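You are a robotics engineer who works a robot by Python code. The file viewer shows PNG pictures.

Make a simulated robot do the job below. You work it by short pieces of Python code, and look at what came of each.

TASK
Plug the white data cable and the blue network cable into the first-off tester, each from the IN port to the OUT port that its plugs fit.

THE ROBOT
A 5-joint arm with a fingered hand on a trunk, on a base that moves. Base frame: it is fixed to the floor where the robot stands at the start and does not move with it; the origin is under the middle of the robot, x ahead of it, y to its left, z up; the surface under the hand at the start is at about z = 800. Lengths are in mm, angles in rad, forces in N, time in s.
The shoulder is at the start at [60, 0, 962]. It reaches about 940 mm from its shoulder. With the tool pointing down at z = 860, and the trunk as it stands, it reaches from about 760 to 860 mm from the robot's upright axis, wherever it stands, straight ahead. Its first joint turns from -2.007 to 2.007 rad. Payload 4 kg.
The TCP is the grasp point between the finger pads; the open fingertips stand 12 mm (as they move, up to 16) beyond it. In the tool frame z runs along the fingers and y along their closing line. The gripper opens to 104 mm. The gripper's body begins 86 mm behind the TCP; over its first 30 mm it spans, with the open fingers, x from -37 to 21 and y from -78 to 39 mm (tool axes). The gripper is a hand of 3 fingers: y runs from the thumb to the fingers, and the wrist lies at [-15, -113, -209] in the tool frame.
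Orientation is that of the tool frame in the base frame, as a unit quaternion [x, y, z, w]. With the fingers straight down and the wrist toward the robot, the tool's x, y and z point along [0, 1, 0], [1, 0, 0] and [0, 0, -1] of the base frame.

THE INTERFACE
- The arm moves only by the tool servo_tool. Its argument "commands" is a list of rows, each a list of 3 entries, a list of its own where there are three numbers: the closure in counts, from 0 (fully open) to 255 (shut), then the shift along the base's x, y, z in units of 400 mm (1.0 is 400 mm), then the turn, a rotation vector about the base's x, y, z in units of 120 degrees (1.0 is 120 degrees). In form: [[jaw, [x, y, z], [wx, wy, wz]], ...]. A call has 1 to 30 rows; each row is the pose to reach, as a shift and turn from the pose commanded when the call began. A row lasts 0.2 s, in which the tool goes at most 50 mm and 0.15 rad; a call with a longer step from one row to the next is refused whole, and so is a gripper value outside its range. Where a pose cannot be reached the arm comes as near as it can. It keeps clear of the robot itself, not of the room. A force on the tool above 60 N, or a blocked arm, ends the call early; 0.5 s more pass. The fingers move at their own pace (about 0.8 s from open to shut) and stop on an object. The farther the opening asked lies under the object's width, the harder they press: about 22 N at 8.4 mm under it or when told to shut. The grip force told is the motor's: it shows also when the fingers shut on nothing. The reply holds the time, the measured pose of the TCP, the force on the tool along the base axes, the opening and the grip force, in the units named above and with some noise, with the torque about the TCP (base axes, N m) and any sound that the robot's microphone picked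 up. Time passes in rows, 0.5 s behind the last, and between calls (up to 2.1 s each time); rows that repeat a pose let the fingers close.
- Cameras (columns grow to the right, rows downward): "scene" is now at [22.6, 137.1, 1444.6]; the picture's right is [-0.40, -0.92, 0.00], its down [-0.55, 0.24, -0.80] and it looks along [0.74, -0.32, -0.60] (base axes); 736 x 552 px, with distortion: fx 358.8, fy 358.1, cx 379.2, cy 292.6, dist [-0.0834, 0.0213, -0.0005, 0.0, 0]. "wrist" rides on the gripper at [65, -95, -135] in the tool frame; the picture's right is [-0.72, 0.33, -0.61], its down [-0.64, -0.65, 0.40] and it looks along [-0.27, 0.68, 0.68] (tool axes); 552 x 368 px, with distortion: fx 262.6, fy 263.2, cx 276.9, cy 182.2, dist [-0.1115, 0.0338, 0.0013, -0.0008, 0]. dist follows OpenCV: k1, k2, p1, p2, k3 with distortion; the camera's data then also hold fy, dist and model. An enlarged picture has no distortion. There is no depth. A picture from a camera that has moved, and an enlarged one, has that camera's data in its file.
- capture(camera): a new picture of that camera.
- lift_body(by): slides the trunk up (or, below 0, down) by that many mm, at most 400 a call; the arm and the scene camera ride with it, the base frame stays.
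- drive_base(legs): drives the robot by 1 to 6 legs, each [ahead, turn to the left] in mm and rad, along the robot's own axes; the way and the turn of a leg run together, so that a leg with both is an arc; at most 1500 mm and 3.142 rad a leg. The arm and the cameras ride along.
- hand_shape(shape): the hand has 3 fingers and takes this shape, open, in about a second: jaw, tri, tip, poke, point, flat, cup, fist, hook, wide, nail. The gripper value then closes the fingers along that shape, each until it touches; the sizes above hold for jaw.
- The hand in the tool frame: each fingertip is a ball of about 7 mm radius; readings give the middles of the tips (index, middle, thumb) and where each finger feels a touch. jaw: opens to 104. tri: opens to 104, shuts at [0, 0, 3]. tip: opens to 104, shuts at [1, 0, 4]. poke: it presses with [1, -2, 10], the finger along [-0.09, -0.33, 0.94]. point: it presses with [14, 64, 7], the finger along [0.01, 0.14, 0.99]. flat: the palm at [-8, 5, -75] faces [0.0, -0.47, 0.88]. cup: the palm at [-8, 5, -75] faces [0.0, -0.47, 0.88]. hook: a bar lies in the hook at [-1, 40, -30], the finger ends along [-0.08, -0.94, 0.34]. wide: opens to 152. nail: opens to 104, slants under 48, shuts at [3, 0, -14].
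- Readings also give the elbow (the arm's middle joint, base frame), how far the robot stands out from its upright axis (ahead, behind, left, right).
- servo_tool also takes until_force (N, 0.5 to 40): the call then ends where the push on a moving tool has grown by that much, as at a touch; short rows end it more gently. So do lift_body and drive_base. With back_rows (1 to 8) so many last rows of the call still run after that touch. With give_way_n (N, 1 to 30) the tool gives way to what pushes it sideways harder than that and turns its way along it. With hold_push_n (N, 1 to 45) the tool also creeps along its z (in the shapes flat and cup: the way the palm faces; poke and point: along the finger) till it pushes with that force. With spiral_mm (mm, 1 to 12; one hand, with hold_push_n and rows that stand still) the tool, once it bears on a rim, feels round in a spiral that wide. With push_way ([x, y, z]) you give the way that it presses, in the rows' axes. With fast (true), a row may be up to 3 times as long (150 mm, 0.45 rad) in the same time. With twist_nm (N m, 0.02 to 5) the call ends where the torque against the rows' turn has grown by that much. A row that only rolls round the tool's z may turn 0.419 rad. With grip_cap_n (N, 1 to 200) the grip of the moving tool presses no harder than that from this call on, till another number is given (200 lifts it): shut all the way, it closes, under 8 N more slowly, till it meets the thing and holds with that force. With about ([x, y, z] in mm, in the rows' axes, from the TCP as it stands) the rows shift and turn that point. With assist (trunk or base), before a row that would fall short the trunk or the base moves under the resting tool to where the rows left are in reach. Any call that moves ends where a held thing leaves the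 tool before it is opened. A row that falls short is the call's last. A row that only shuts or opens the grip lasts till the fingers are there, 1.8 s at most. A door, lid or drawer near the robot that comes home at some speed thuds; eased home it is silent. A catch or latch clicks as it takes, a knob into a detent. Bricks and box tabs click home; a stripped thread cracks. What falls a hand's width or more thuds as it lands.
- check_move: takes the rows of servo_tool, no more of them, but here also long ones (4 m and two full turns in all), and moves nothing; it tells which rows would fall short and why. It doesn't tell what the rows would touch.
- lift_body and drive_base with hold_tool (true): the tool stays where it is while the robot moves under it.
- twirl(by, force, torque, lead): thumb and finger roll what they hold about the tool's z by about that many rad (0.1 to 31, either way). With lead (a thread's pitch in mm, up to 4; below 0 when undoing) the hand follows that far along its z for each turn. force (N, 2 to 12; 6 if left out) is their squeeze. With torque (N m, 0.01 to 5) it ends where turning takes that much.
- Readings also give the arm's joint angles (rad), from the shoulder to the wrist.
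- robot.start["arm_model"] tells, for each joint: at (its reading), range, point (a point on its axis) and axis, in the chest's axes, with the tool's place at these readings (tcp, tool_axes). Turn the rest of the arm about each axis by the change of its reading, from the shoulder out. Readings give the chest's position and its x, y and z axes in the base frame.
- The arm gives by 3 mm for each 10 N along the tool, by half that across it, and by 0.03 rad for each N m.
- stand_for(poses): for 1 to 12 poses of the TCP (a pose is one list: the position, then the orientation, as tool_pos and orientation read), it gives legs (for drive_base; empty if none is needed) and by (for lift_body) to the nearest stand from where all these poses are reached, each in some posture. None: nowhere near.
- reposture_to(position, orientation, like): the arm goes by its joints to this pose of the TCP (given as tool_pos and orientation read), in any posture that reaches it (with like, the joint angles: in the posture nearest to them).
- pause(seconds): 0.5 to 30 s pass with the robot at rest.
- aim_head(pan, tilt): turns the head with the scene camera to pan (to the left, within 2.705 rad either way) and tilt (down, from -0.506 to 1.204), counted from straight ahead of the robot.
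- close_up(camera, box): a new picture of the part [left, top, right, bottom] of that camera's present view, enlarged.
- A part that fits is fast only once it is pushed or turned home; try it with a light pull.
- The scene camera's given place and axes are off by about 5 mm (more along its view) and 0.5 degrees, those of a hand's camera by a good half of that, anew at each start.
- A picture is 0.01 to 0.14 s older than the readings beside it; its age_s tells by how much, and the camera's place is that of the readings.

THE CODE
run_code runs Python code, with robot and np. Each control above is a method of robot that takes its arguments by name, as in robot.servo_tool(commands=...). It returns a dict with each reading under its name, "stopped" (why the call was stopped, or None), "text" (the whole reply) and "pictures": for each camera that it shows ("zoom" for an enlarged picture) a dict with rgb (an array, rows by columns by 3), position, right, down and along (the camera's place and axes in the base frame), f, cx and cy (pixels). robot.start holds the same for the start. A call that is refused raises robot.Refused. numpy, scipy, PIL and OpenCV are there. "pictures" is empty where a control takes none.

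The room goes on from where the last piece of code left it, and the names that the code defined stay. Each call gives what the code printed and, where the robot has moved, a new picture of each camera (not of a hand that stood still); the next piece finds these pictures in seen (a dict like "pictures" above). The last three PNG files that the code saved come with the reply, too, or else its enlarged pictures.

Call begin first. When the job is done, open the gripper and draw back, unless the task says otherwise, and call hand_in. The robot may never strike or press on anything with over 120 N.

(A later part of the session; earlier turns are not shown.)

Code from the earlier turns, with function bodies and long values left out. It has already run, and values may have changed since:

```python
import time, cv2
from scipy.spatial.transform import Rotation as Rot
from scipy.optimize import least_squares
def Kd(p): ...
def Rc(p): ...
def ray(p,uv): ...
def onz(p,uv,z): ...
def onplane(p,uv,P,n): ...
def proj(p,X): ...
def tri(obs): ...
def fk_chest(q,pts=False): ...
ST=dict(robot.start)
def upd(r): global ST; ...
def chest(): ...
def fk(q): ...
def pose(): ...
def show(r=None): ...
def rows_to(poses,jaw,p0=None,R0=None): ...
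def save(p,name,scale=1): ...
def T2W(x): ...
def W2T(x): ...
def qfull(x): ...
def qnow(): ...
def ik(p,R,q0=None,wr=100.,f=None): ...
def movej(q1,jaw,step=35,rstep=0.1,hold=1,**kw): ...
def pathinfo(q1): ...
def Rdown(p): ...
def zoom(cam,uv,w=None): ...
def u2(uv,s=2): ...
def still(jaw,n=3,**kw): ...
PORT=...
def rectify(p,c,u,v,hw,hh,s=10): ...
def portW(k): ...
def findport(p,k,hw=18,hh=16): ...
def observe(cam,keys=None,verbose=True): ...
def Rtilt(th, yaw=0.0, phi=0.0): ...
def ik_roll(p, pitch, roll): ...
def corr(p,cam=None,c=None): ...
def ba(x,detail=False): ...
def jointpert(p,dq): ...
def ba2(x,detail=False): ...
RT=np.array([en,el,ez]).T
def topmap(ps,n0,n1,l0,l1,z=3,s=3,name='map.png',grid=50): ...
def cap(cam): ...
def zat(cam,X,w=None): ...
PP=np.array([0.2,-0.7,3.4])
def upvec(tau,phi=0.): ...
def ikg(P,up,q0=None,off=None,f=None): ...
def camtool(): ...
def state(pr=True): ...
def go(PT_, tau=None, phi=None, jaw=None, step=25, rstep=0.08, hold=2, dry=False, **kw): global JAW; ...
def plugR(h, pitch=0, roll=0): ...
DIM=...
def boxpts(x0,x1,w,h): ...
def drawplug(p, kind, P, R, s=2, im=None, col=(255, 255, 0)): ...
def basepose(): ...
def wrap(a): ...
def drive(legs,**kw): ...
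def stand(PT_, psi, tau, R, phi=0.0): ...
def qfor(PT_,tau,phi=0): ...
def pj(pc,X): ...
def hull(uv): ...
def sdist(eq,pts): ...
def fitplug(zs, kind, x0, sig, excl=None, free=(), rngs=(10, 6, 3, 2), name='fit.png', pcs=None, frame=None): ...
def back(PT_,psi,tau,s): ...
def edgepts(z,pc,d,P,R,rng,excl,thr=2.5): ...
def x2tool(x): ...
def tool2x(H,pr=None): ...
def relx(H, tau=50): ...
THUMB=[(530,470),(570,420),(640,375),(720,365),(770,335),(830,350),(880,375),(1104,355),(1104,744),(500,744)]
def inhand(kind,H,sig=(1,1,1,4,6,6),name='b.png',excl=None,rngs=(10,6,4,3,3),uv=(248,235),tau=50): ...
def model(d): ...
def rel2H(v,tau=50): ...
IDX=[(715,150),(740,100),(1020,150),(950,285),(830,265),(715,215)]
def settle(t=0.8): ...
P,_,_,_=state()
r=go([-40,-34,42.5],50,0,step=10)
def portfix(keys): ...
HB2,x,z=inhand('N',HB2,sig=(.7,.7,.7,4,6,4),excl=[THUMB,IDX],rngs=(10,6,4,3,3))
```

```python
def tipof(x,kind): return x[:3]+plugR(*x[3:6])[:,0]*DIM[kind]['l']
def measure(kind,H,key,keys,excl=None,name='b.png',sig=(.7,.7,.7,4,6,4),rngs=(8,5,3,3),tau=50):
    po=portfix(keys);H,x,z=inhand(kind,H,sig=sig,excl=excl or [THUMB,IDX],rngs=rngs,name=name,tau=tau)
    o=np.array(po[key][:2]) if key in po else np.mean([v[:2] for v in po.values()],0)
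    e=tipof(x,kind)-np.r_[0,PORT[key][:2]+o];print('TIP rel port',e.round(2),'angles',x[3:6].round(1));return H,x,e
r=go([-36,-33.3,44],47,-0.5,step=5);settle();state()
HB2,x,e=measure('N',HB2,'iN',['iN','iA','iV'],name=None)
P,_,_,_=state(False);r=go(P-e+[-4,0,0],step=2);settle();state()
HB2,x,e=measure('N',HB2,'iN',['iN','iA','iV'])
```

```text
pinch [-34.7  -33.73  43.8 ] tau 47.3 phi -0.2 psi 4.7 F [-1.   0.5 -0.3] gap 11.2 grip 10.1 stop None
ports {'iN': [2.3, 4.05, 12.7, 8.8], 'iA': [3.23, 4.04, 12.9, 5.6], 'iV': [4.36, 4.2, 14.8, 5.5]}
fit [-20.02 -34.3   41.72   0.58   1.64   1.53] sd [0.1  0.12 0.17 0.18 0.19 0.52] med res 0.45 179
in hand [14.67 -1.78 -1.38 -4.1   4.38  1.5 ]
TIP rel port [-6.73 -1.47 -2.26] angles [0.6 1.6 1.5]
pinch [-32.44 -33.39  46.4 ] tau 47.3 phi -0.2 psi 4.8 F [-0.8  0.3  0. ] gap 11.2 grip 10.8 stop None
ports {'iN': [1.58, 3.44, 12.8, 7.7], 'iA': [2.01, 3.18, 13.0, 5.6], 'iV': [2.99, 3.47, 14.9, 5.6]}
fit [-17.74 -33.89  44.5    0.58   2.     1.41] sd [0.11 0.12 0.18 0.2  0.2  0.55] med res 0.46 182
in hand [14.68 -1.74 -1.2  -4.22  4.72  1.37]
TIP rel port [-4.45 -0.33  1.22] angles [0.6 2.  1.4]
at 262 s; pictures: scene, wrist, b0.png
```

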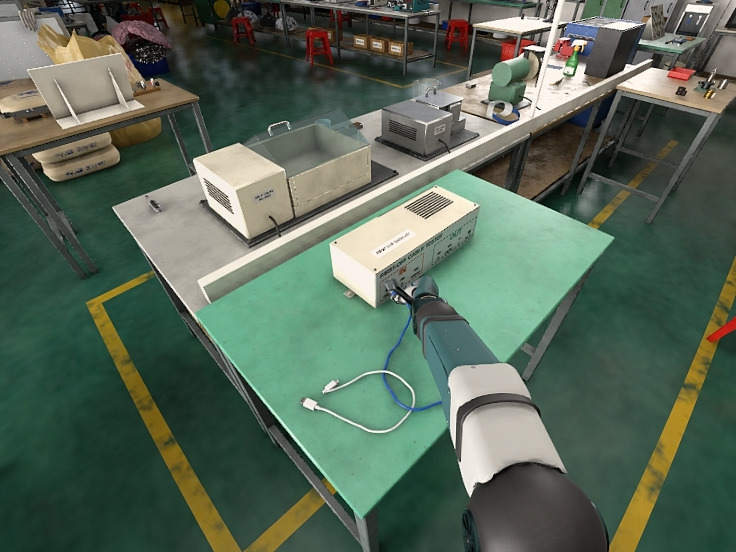

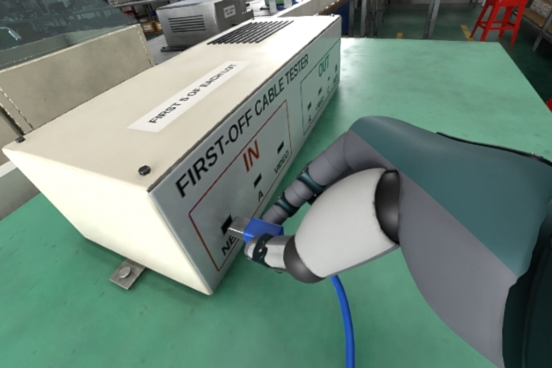

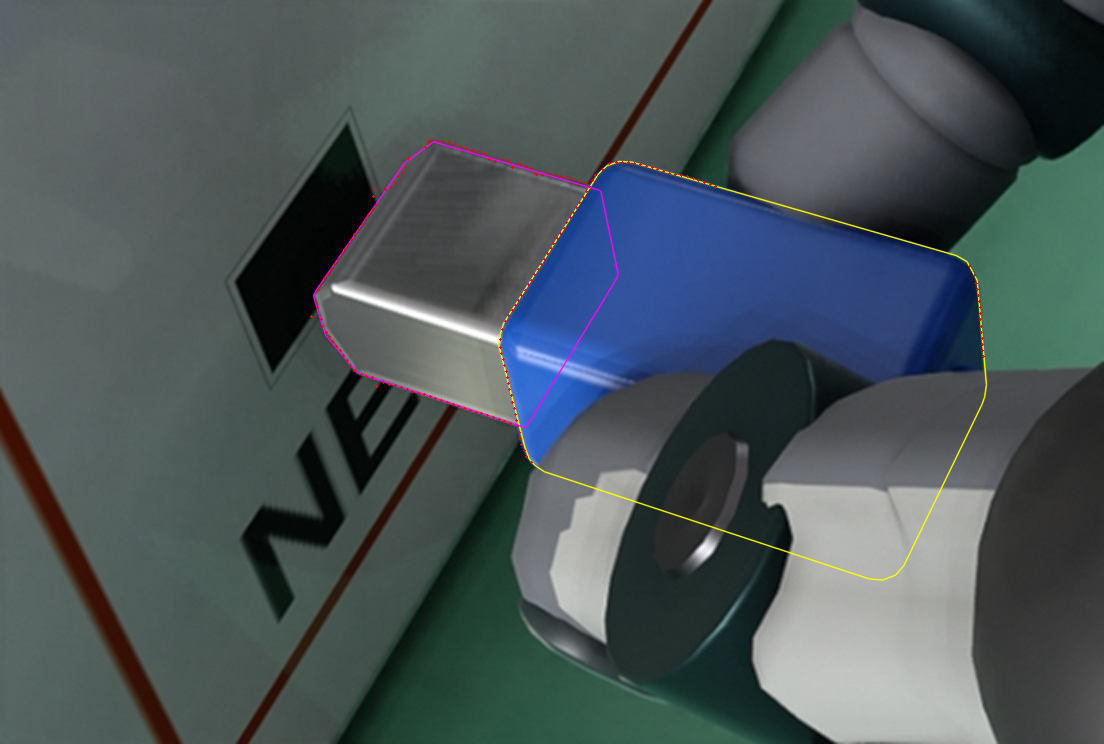

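```python
def portpose(key,verbose=True):
    f=cap('wrist');ob=[]
    for k in PORT:
        uv=proj(corr(f),portW(k))
        if not(12<uv[0]<540 and 12<uv[1]<356): continue
        z=zoom('wrist',uv);pc=corr(z);b,im=findport(pc,k,22,11)
        if b is None: continue
        ew,eh=b[2]-PORT[k][2],b[3]-PORT[k][3]
        if not(-0.25<ew<0.9 and -0.3<eh<0.7): continue
        if k==key and not USEKEY: continue
        ob.append((k,pc,b[0]))
    c=portW(key)
    def res(v):
        R=Rot.from_rotvec(RT@v[3:]).as_matrix()
        return np.r_[np.concatenate([(pj(pc,(c+RT@v[:3]+R@(portW(k)-c))[None])[0]-uv)/0.35 for k,pc,uv in ob]),v[:3]/2.5,v[3:]/0.004]
    s=least_squares(res,np.zeros(6),x_scale=[1,1,1,.004,.004,.004]);sd=np.sqrt(np.diag(np.linalg.inv(s.jac.T@s.jac)))
    if verbose: print('tester offset',s.x[:3].round(2),'mrad',(s.x[3:]*1000).round(1),'sd',sd[:3].round(2),[o[0] for o in ob],'res px',(s.fun[:-6]*.35).round(1))
    return s.x
USEKEY=False
def measure(kind,H,key,excl=None,name='b.png',sig=(.7,.7,.7,4,6,4),rngs=(8,5,3,3),tau=50):
    v=portpose(key);H,x,z=inhand(kind,H,sig=sig,excl=excl or [THUMB,IDX],rngs=rngs,name=name,tau=tau)
    e=tipof(x,kind)-np.r_[0,PORT[key][:2]]-v[:3];print('TIP rel port',e.round(2),'angles',x[3:6].round(1));return H,x,e
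HB2,x,e=measure('N',HB2,'iN',name=None)
```

```text
tester offset [1.27 0.12 1.17] mrad [-1.1 -0.   1.5] sd [0.28 0.39 0.42] ['iA', 'iV', 'oA', 'oV', 'oC', 'oN'] res px [-0.2 -0.1  0.3  0.  -0.2  0.1  0.2 -0.  -0.2 -0.1  0.1  0. ]
fit [-17.72 -33.9   44.47   0.63   1.98   1.41] sd [0.11 0.12 0.18 0.2  0.2  0.55] med res 0.42 179
in hand [14.7  -1.75 -1.23 -4.17  4.7   1.36]
TIP rel port [-5.7   1.13  3.46] angles [0.6 2.  1.4]
at 262 s; pictures: 510_zoom.png, 511_zoom.png, 512_zoom.png
```

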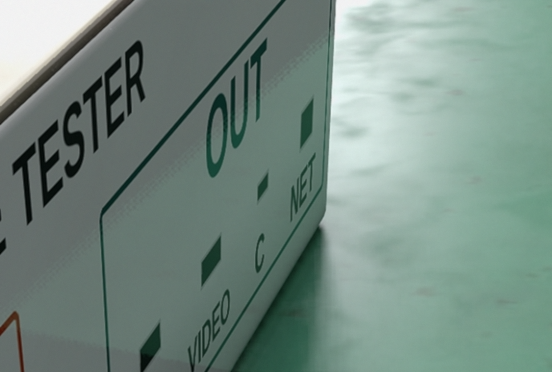

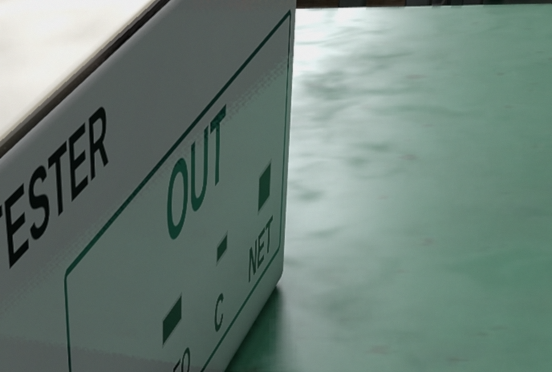

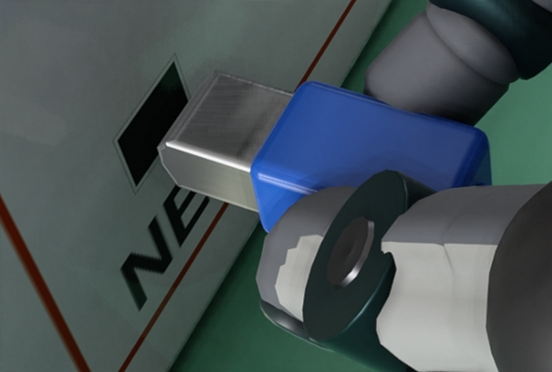

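```python
def rel(d,step=1.5,wait=0.8,**kw):
    P,_,_,_=state(False);r=go(P+np.array(d,float),step=step,**kw)
    if wait: settle(wait)
    state();
    if wait: print('   mean F',(np.array(ST['mean force'])@RT).round(2),'torque',ST['torque'],'touch',ST.get('touch'))
    for ln in r['text'].split('\n'):
        if any(w in ln for w in('sound','click','hear','short','left the','slid')): print('   >>',ln)
    return r
r=rel([3.2,-0.9,-3.2])
HB2,x,e=measure('N',HB2,'iN')
```

```text
pinch [-29.38 -33.38  42.56] tau 47.3 phi -0.2 psi 4.8 F [-0.2  0.   0.2] gap 11.2 grip 9.7 stop None
   mean F [ 0.03  0.18 -0.23] torque [0.0, -0.02, -0.02] touch [[0.8, 8.2, 4.7], None, [1.7, -6.8, 2.7]]
tester offset [0.87 1.14 1.37] mrad [-1.5 -0.   1.4] sd [0.27 0.38 0.4 ] ['iA', 'iV', 'oA', 'oV', 'oC', 'oN'] res px [-0.1  0.   0.2 -0.1 -0.1  0.2 -0.2 -0.1  0.1 -0.   0.1  0.1]
fit [-14.7  -33.86  40.6    0.99   2.48   1.78] sd [0.1  0.11 0.17 0.19 0.19 0.54] med res 0.42 179
in hand [14.67 -1.73 -1.27 -3.85  5.18  1.76]
TIP rel port [-2.28  0.23 -0.5 ] angles [1.  2.5 1.8]
at 264 s; pictures: scene, wrist, b0.png
```

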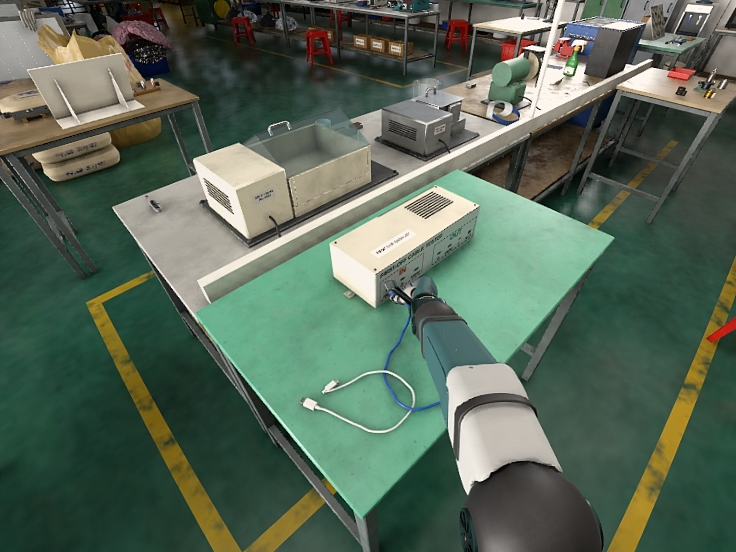

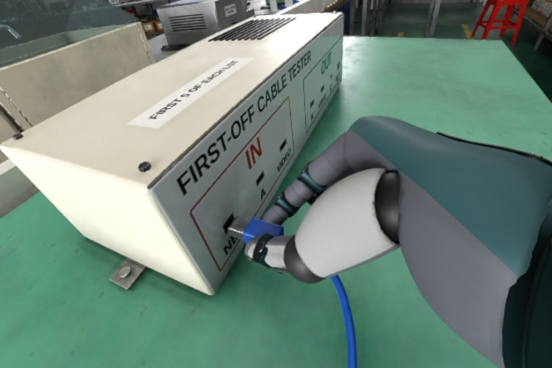

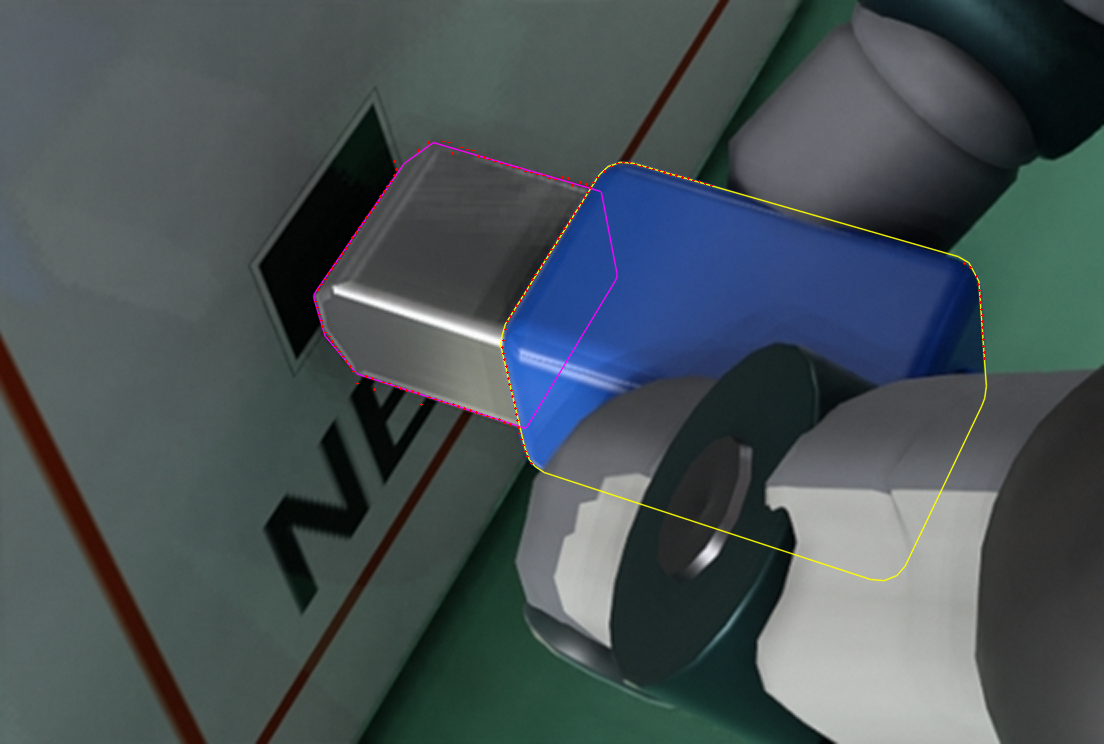

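```python
r=rel([7,0,0.9],step=0.7,until_force=4)
HB2,x,e=measure('N',HB2,'iN',excl=[THUMB,IDX,[(0,0),(480,0),(440,150),(340,300),(420,420),(420,744),(0,744)]])
```

```text
STOP stopped in row 12: the force on the tool changed by as much as was asked; the commanded pose now lies on the row's line, as far along as the tool got
pinch [-24.78 -35.21  42.8 ] tau 47.1 phi -0.1 psi 5.2 F [-2.8 -0.3 -0.3] gap 9.7 grip 22.3 stop None
   mean F [-2.74 -0.15  0.13] torque [-0.01, 0.02, 0.02] touch [[1.3, 8.7, 3.7], None, [0.3, -6.5, 3.3]]
tester offset [ 0.66 -0.33  0.12] mrad [-2.1 -0.   0.6] sd [0.26 0.38 0.41] ['iA', 'iV', 'oA', 'oV', 'oC', 'oN'] res px [ 0.   0.1 -0.  -0.2  0.1  0.  -0.2 -0.   0.1  0.2  0.  -0.1]
fit [-10.91 -35.11  40.87   5.76   2.48   1.03] sd [0.1  0.13 0.2  0.3  0.44 0.73] med res 0.43 128
in hand [13.9  -1.15 -1.23  0.58  5.38  0.87]
TIP rel port [1.66 1.56 1.02] angles [5.8 2.5 1. ]
at 268 s; pictures: scene, wrist, b0.png
```

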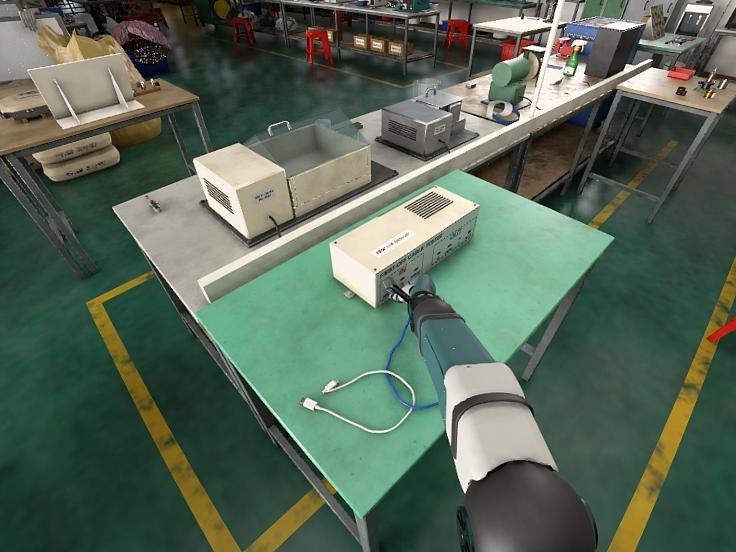

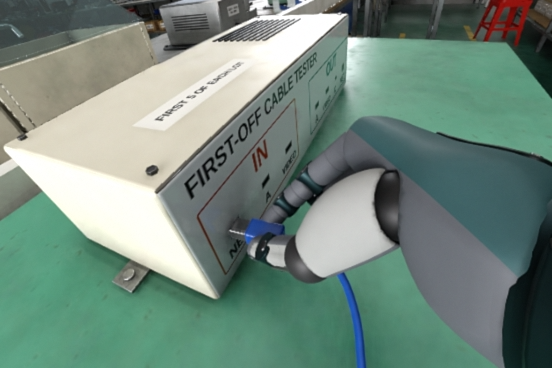

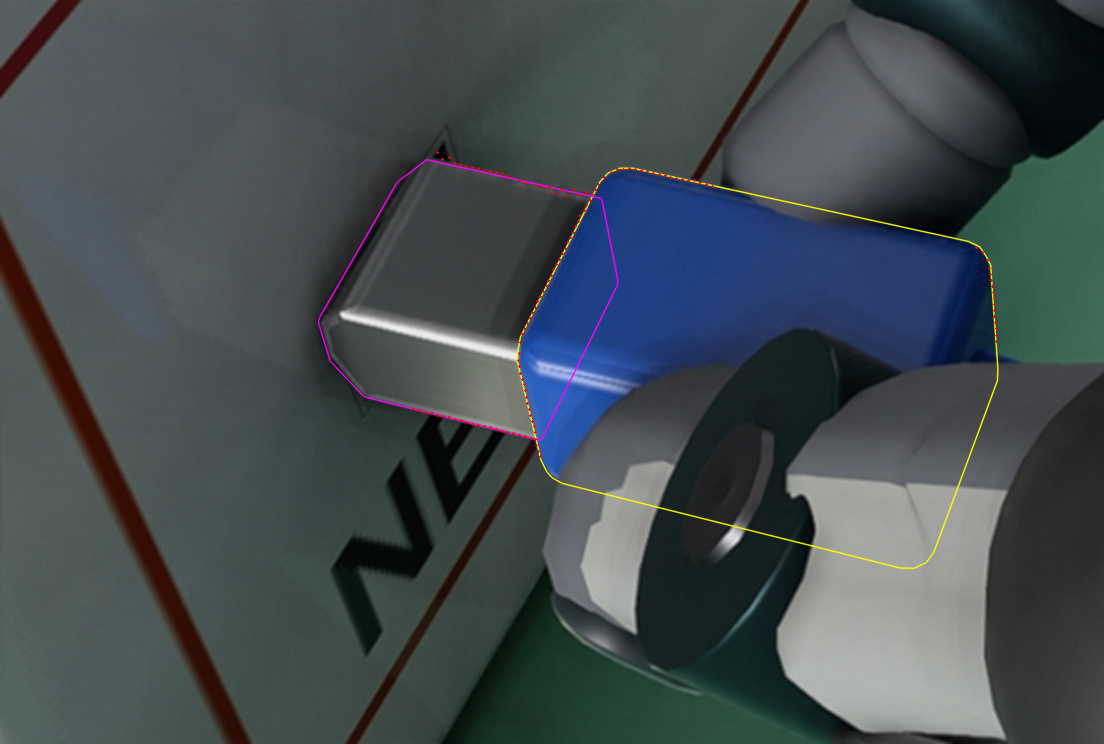

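```python
r=rel([-9,0,0],step=1.5)
HB2,x,e=measure('N',HB2,'iN')
```

```text
pinch [-31.43 -33.6   44.37] tau 47.1 phi 0.0 psi 5.0 F [ 0.5 -1.2 -0.5] gap 10.7 grip 9.9 stop None
   mean F [ 0.02 -0.11  0.  ] torque [0.0, 0.02, -0.03] touch [[0.4, 7.7, 3.8], None, [2.1, -7.0, 2.7]]
tester offset [2.26 0.54 1.73] mrad [-2.3  0.   1.4] sd [0.28 0.38 0.41] ['iA', 'iV', 'oA', 'oV', 'oC', 'oN'] res px [ 0.1  0.1 -0.1 -0.2 -0.2  0.   0.1  0.   0.1 -0.   0.   0.1]
fit [-16.93 -34.52  43.14  -4.07  -1.5    0.12] sd [0.17 0.19 0.29 0.25 0.22 0.65] med res 0.71 177
in hand [14.4  -2.18 -0.5  -9.05  1.39  0.58]
TIP rel port [-5.93 -1.    0.76] angles [-4.1 -1.5  0.1]
at 271 s; pictures: scene, wrist, b0.png
```

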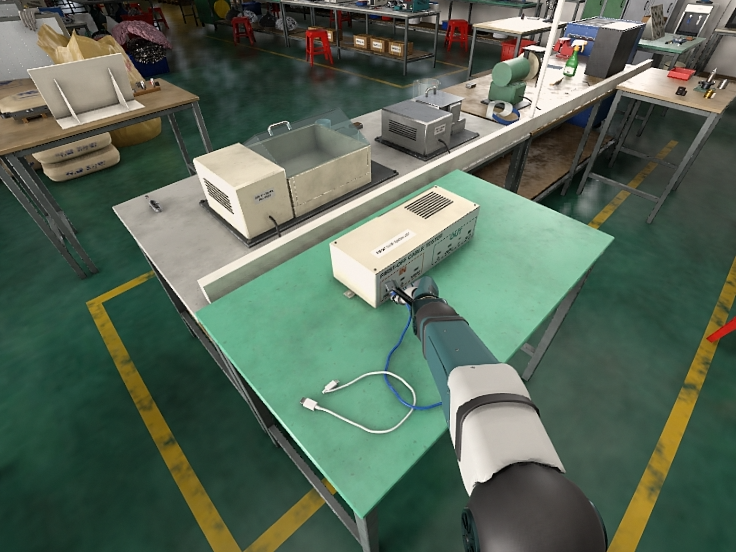

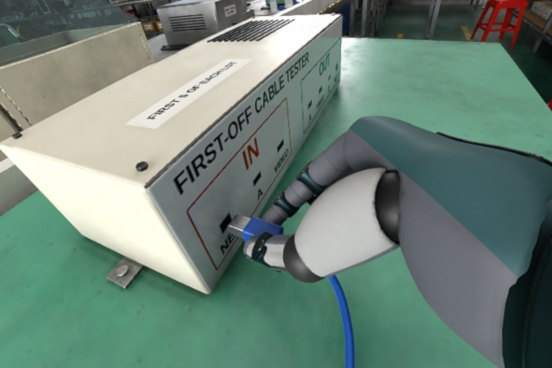

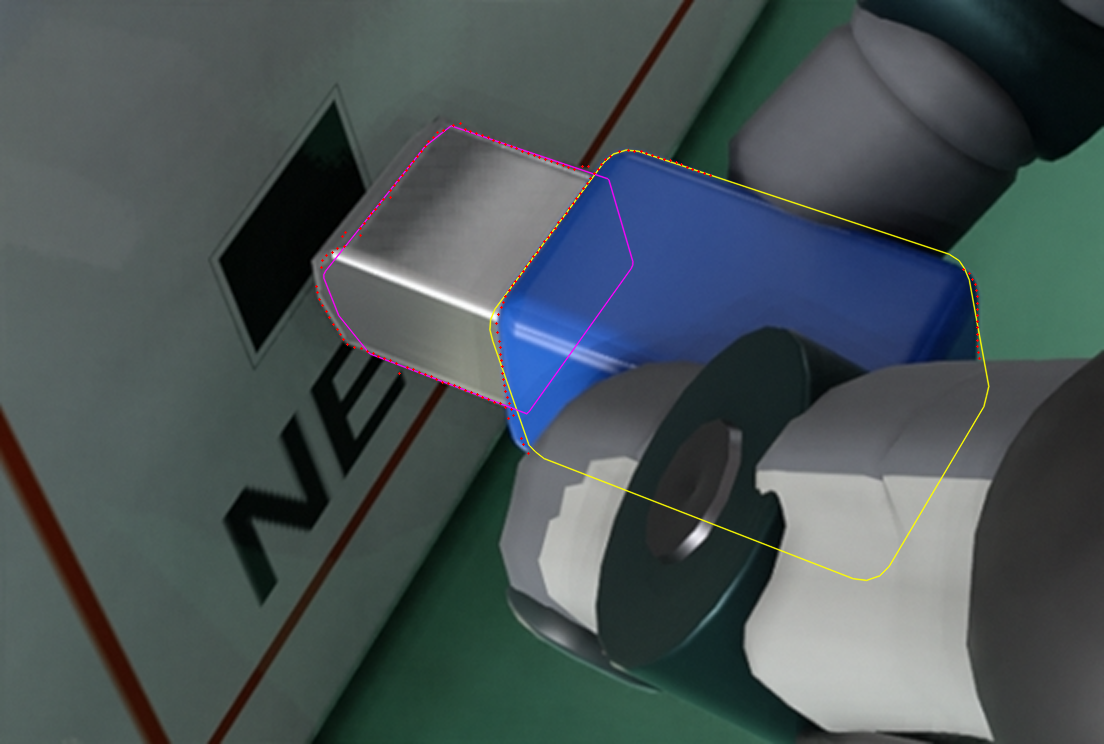

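```python
import io,contextlib
def score(z,pc,kind,x,excl):
    d=DIM[kind];P=T2W(x[:3]);R=RT@plugR(*x[3:6]);E=edgepts(z,pc,d,P,R,4,excl);B,M,C=model(d);s=0
    for i,X in enumerate((B,M)):
        pts=np.array([p for j,p in E if j==i])
        if len(pts): s+=np.exp(-0.5*(sdist(hull(pj(pc,P+X@R.T))[1],pts)/0.7)**2).sum()
    return s
def inhand(kind,H,sig=(1,1,1,4,6,6),name='b.png',excl=None,rngs=(10,6,4,3,3),uv=(248,235),tau=50,starts=((0,0),(0,5),(0,-5),(4,0),(-4,0),(-4,5),(4,-5))):
    z=zoom('wrist',uv,92);pr=camtool();pc=corr(z);v=relx(H,tau);c=[];ex=excl or [THUMB]
    for dh,dp in starts:
        w=v+[0,v[0]*np.radians(dh),v[0]*np.radians(dp),dh,dp,0];x0=tool2x(rel2H(w,tau),pr)
        with contextlib.redirect_stdout(io.StringIO()): x=fitplug([z],kind,x0,np.array(sig),excl=[ex],rngs=rngs,name=None)
        c.append((score(z,pc,kind,x,ex),x))
    c.sort(key=lambda t:-t[0]);x=c[0][1]
    if name: fitplug([z],kind,x,np.array(sig)*0.3,excl=[ex],rngs=(3,),name=name)
    H2=x2tool(x);print('in hand',relx(H2,tau).round(2),'scores',[int(a) for a,b in c]);return H2,x,z
t=time.time();HB2,x,e=measure('N',rel2H([14.7,-2.2,-1,-6,7,1]),'iN');print(time.time()-t)
```

```text
tester offset [2.26 0.54 1.73] mrad [-2.4 -0.   1.4] sd [0.28 0.38 0.41] ['iA', 'iV', 'oA', 'oV', 'oC', 'oN'] res px [ 0.1  0.1 -0.1 -0.2 -0.2  0.   0.1  0.   0.1 -0.1  0.   0.1]
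fit [-16.31 -34.61  43.07  -1.2    4.32   5.02] sd [0.07 0.08 0.12 0.16 0.18 0.47] med res 0.44 181
in hand [15.02 -2.32 -0.53 -6.22  7.23  5.25] scores [142, 142, 141, 141, 141, 103, 57]
TIP rel port [-5.31 -0.42  2.05] angles [-1.2  4.3  4.9]
19.582447290420532
at 271 s; pictures: b0.png
```

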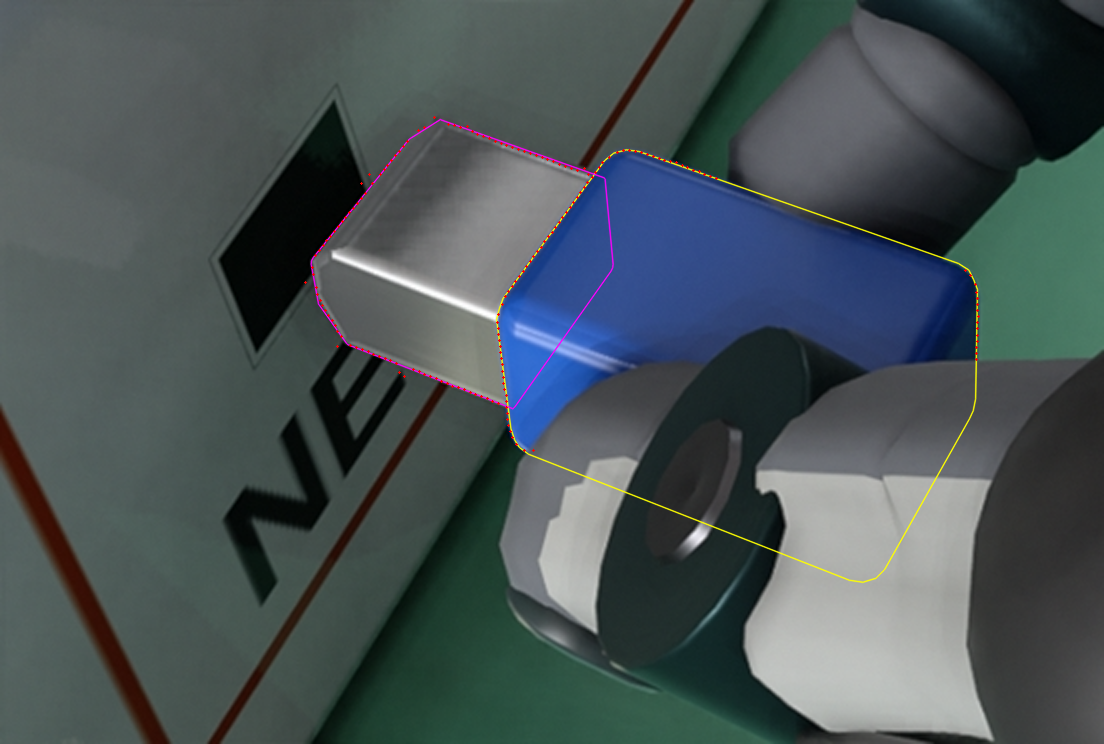

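```python
def tipmove(H,kind,d,dtau=0,dphi=0,step=1.5,wait=0.8,**kw):
    P,tau,phi,psi=state(False);off=H[0]+H[1][:,0]*DIM[kind]['l']-PP
    R0=fk(qnow())[1];R1=fk(go(P+d,tau+dtau,phi+dphi,dry=True))[1]
    r=go(P+np.array(d)-((R1-R0)@off)@RT,tau+dtau,phi+dphi,step=step,rstep=0.03,**kw);settle(wait);state();return r
r=tipmove(HB2,'N',[1,0.2,-2.0],dtau=-4,dphi=4)
HB2,x,e=measure('N',HB2,'iN')
```

```text
pinch [-31.64 -35.65  42.61] tau 42.9 phi 3.7 psi 8.7 F [ 0.3 -0.2 -0.1] gap 10.6 grip 9.7 stop None
tester offset [0.77 0.42 0.99] mrad [-0.1 -0.   1.8] sd [0.28 0.41 0.42] ['iA', 'iV', 'oA', 'oV', 'oC', 'oN'] res px [ 0.   0.   0.1 -0.  -0.1  0.1 -0.   0.  -0.1 -0.2  0.2  0.1]
fit [-17.38 -34.91  39.93   5.33  -0.58  -3.73] sd [0.07 0.08 0.12 0.18 0.19 0.51] med res 0.46 185
in hand [14.43 -1.27 -1.   -3.39  6.2   0.54] scores [141, 140, 140, 139, 76, 46, 39]
TIP rel port [-4.9  0.9 -1.5] angles [ 5.3 -0.6 -3.6]
at 273 s; pictures: scene, wrist, b0.png
```

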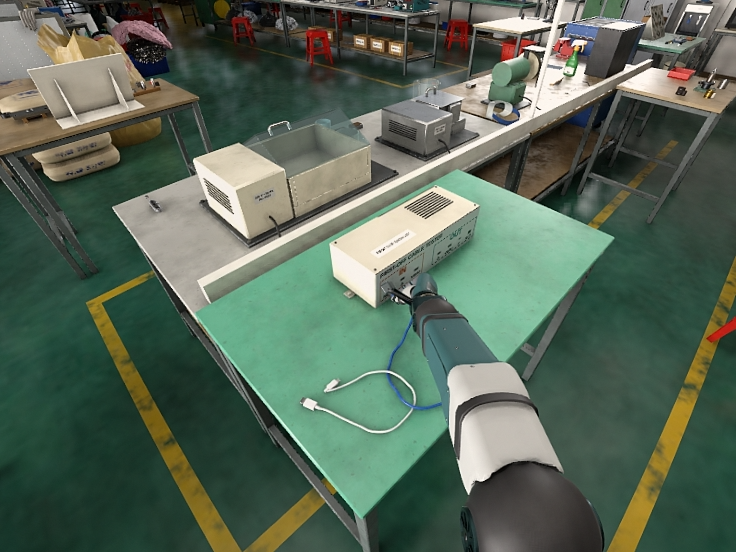

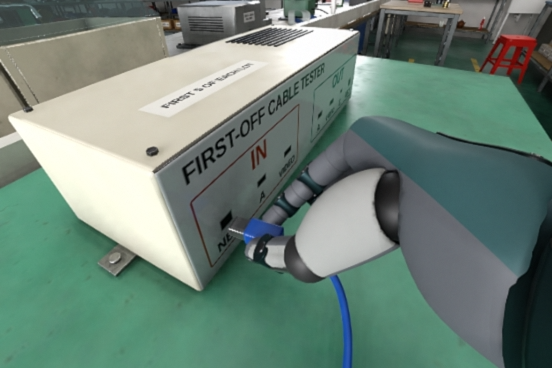

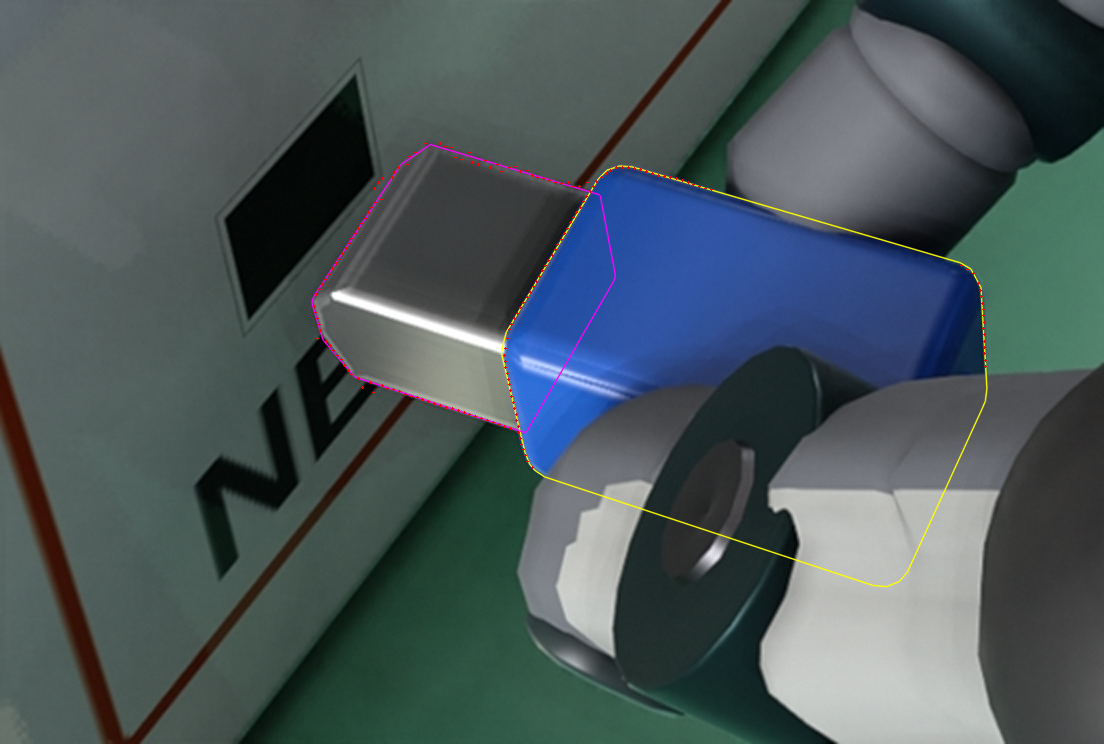

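```python
r=go([-100,-50,43],43.7,0.3,step=10)
r=drive([[-72,0]])
r=go([-45,-34,43],43.7,0.3,step=8);settle();r=go([-34,-33.5,43],43.7,0.3,step=2);settle();state()
HB2,x,e=measure('N',HB2,'iN')
```

```text
base (array([-594.472,  572.533]), np.float64(-130.47671274583314)) [409.1, 379.2, -2.704] [411.7, 380.6, 961.5] None
pinch [-35.45 -32.    43.07] tau 43.9 phi 0.2 psi 1.5 F [ 0.5 -0.2 -0.4] gap 10.8 grip 9.7 stop None
tester offset [0.86 0.99 1.8 ] mrad [ 0.4 -0.   0.6] sd [0.27 0.42 0.43] ['iA', 'iV', 'oA', 'oV', 'oC', 'oN'] res px [ 0.1  0.  -0.2 -0.1  0.  -0.   0.1  0.   0.   0.1 -0.  -0.1]
fit [-20.97 -33.01  41.43  -0.99   4.07   2.45] sd [0.06 0.08 0.12 0.17 0.2  0.56] med res 0.45 188
in hand [14.53 -1.37 -0.04 -2.53 10.37  3.14] scores [138, 135, 135, 134, 134, 134, 72]
TIP rel port [-8.57  0.81  0.38] angles [-0.9  4.3  2.7]
at 283 s; pictures: scene, wrist, b0.png
```

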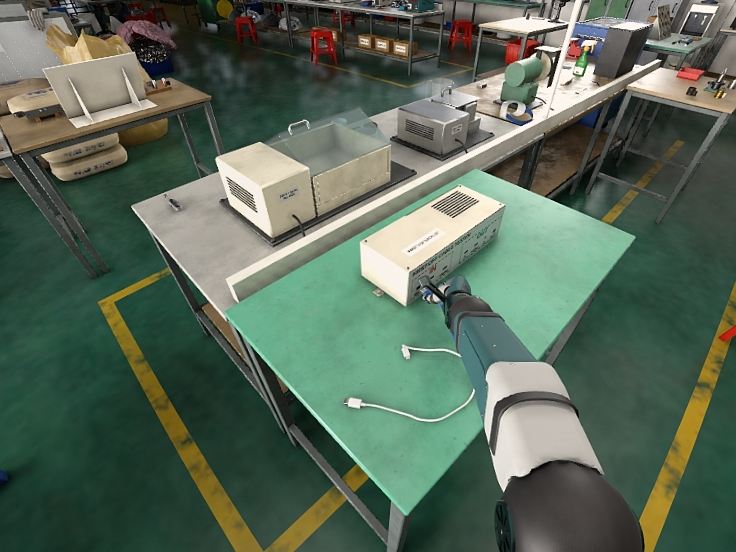

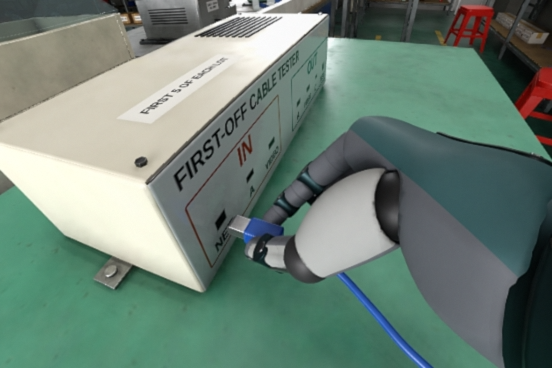

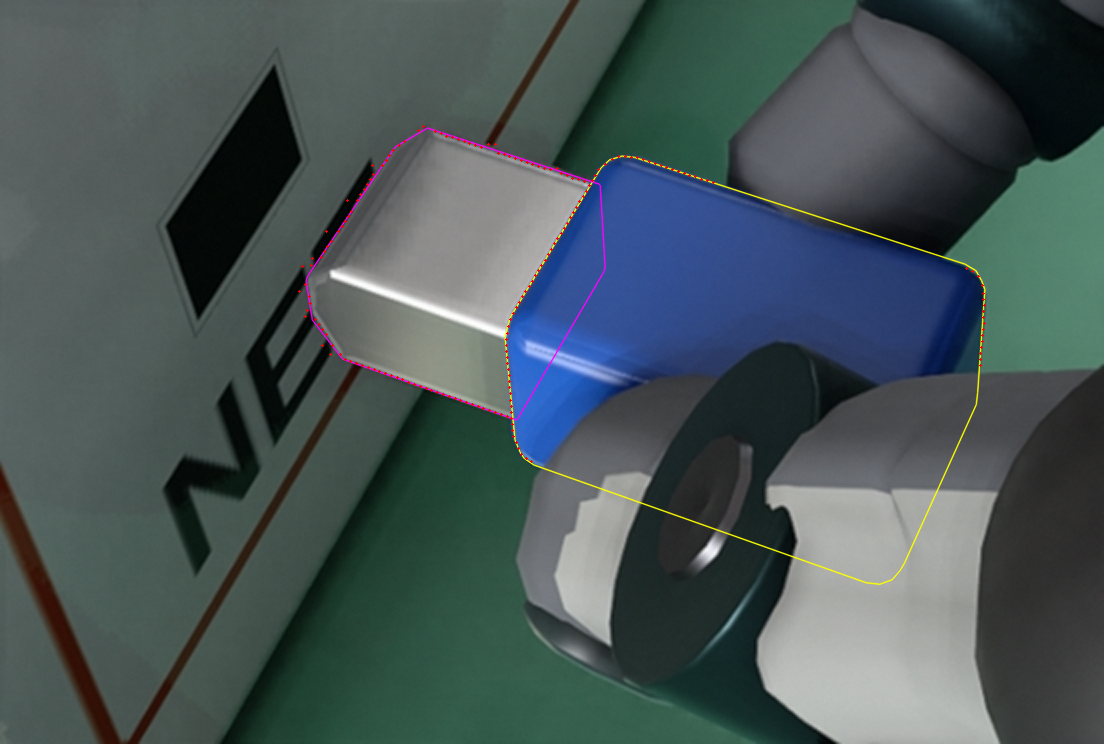

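```python
r=tipmove(HB2,'N',[5.5,-1.1,-0.4],dtau=-3.5,dphi=0.8)
HB2,x,e=measure('N',HB2,'iN')
zz=zat('scene',T2W([-180,40,0]),220);save(zz,'a.png')
```

```text
pinch [-29.29 -35.29  45.07] tau 40.2 phi 1.1 psi 4.2 F [-0.5  0.1  0.4] gap 10.8 grip 10.1 stop None
tester offset [1.25 0.43 2.11] mrad [-2.1 -0.   1.4] sd [0.23 0.41 0.44] ['iA', 'iV', 'oA', 'oV', 'oC', 'oN'] res px [-0.1 -0.   0.2 -0.  -0.1  0.1 -0.  -0.  -0.   0.   0.1 -0. ]
fit [-14.98 -35.59  42.8    1.33   0.8    0.61] sd [0.05 0.08 0.11 0.16 0.18 0.55] med res 0.4 189
in hand [14.41 -1.28  0.19 -2.93 10.54  2.26] scores [146, 146, 145, 145, 145, 145, 128]
TIP rel port [-2.95 -0.7   0.59] angles [1.3 0.8 0.6]
at 286 s; pictures: scene, wrist, b0.png, a.png
```

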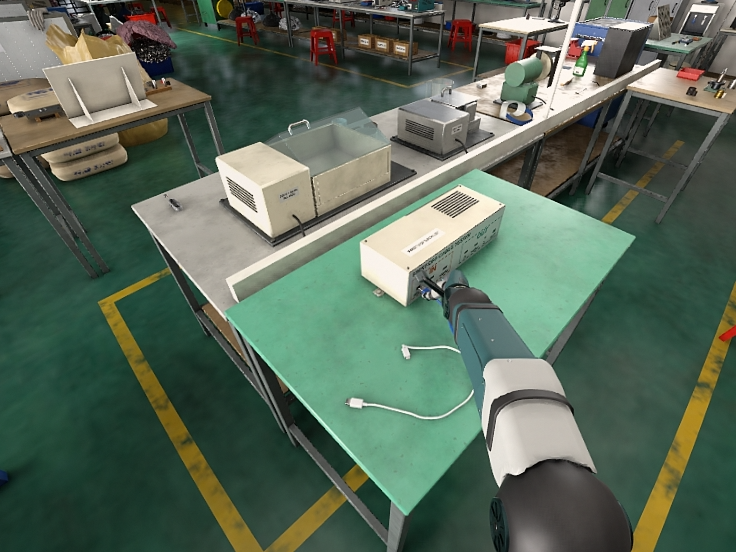

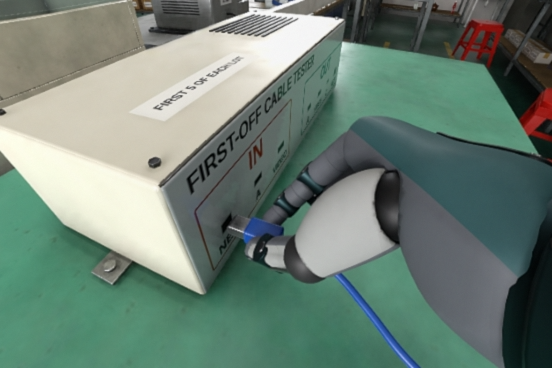

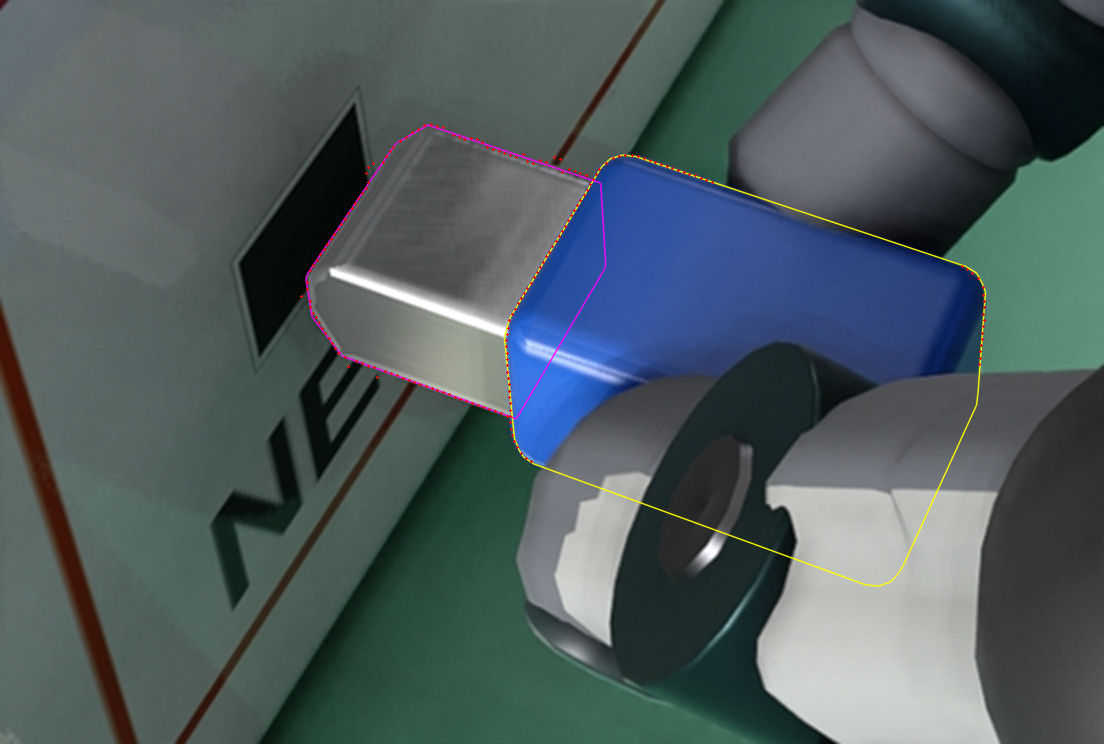

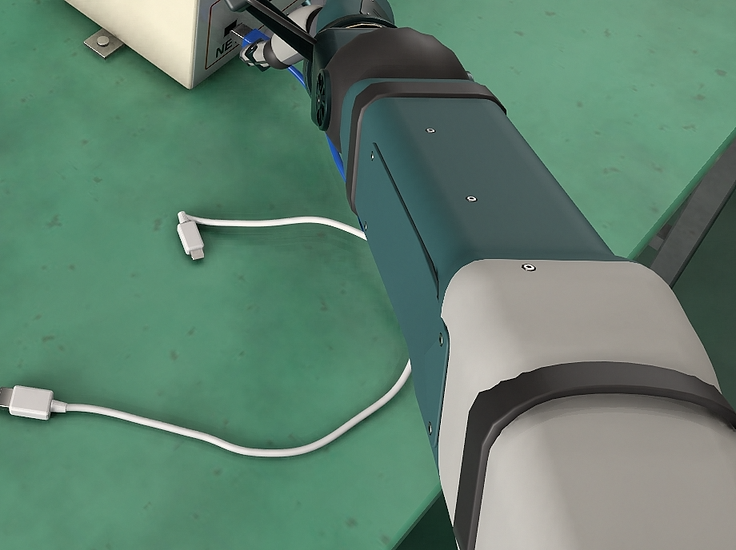

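```python
FACE=[(0,0),(480,0),(440,150),(340,300),(420,420),(420,744),(0,744)]
r=rel([8,0.3,-0.3],step=0.7,until_force=8)
z=zoom('wrist',(248,235),92);save(z,'a.png',2)
```

```text
pinch [-21.47 -34.49  43.89] tau 40.5 phi 1.0 psi 4.4 F [-2.4 -1.  -1.2] gap 10.8 grip 9.8 stop None
   mean F [-1.67 -0.45 -0.41] torque [0.02, -0.01, -0.03] touch [[0.9, 7.6, 4.1], None, [1.2, -6.9, 2.7]]
at 291 s; pictures: scene, wrist, a.png
```

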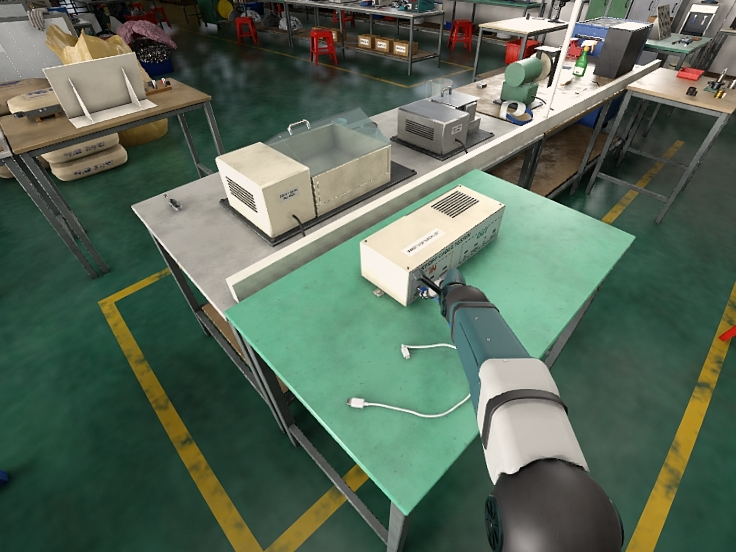

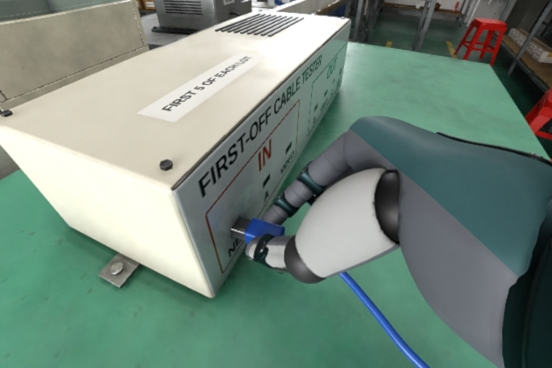

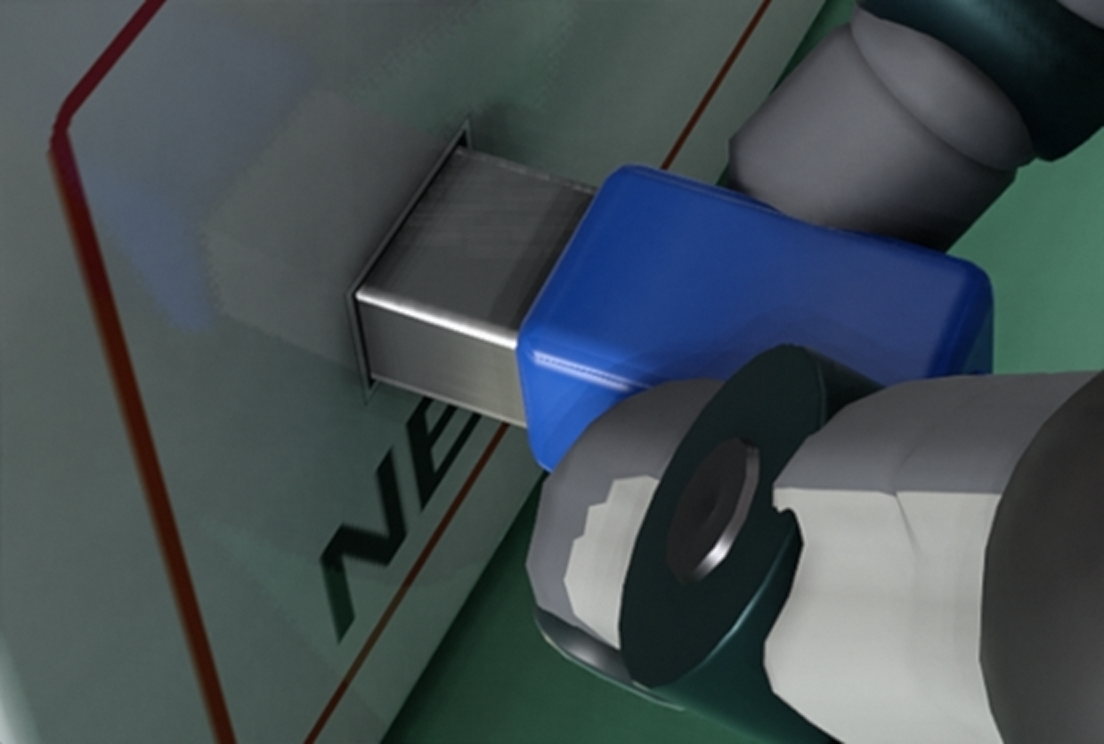

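```python
r=rel([5,0,0],step=0.7,until_force=8)
z=zoom('wrist',(248,235),92);save(z,'a.png',2)
if not r['stopped']:
    r=rel([5,0,0],step=0.7,until_force=8);print(r['text'])
    z=zoom('wrist',(248,235),92);save(z,'b.png',2)
```

```text
pinch [-18.17 -33.92  43.77] tau 40.4 phi 1.0 psi 4.6 F [-3.9 -0.1 -0.5] gap 9.6 grip 22.2 stop None
   mean F [-3.97 -0.74 -0.32] torque [0.0, 0.06, -0.03] touch [[0.2, 9.5, 3.6], None, [0.3, -6.0, 2.9]]
pinch [-15.74 -35.45  44.08] tau 40.3 phi 0.7 psi 4.7 F [-12.   -0.8  -1.4] gap 9.6 grip 21.9 stop None
   mean F [-11.58  -1.07  -0.26] torque [-0.03, 0.02, -0.05] touch [[0.9, 8.4, 4.6], None, [-0.1, -5.4, 3.3]]
clock: 295.7
tool_pos: [680.1, -413.9, 846.6]
orientation: [0.925, -0.16, 0.338, 0.066]
contact_force: [-11.0, 4.0, -0.5]
mean force: [-10.9, 3.58, -0.52]
torque: [0.03, 0.01, -0.03]
finger_gap: 9.6
finger_force: 22.1
shape: tip
fingertips: [[1.2, 12.8, 4.4], [-7.8, -2.5, -59.0], [0.3, -11.2, 2.5]]
touch: [[0.0, 8.5, 4.1], -, [-0.2, -6.0, 3.2]]
joint angles: [-1.491, 1.037, 0.0, 0.949, 0.0, 0.23, 0.941]
elbow: [464.1, 65.7, 1102.9]
joints allow a turn about the tool's z of: [0.0, 0.0]
trunk travel left (down, up): [-475.0, 515.0]
robot x, y, heading: [409.0, 379.1, -2.704]
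stands out: [286.0, 286.0, 857.0, 326.0]
chest position: [412.0, 381.4, 961.9]
chest axes: [[-0.9078, -0.4193, -0.0007], [0.4193, -0.9078, 0.0004], [-0.0009, 0.0001, 1.0]]
head pan, tilt: [1.501, 0.798]
at 297 s; pictures: scene, wrist, a.png, b.png
```

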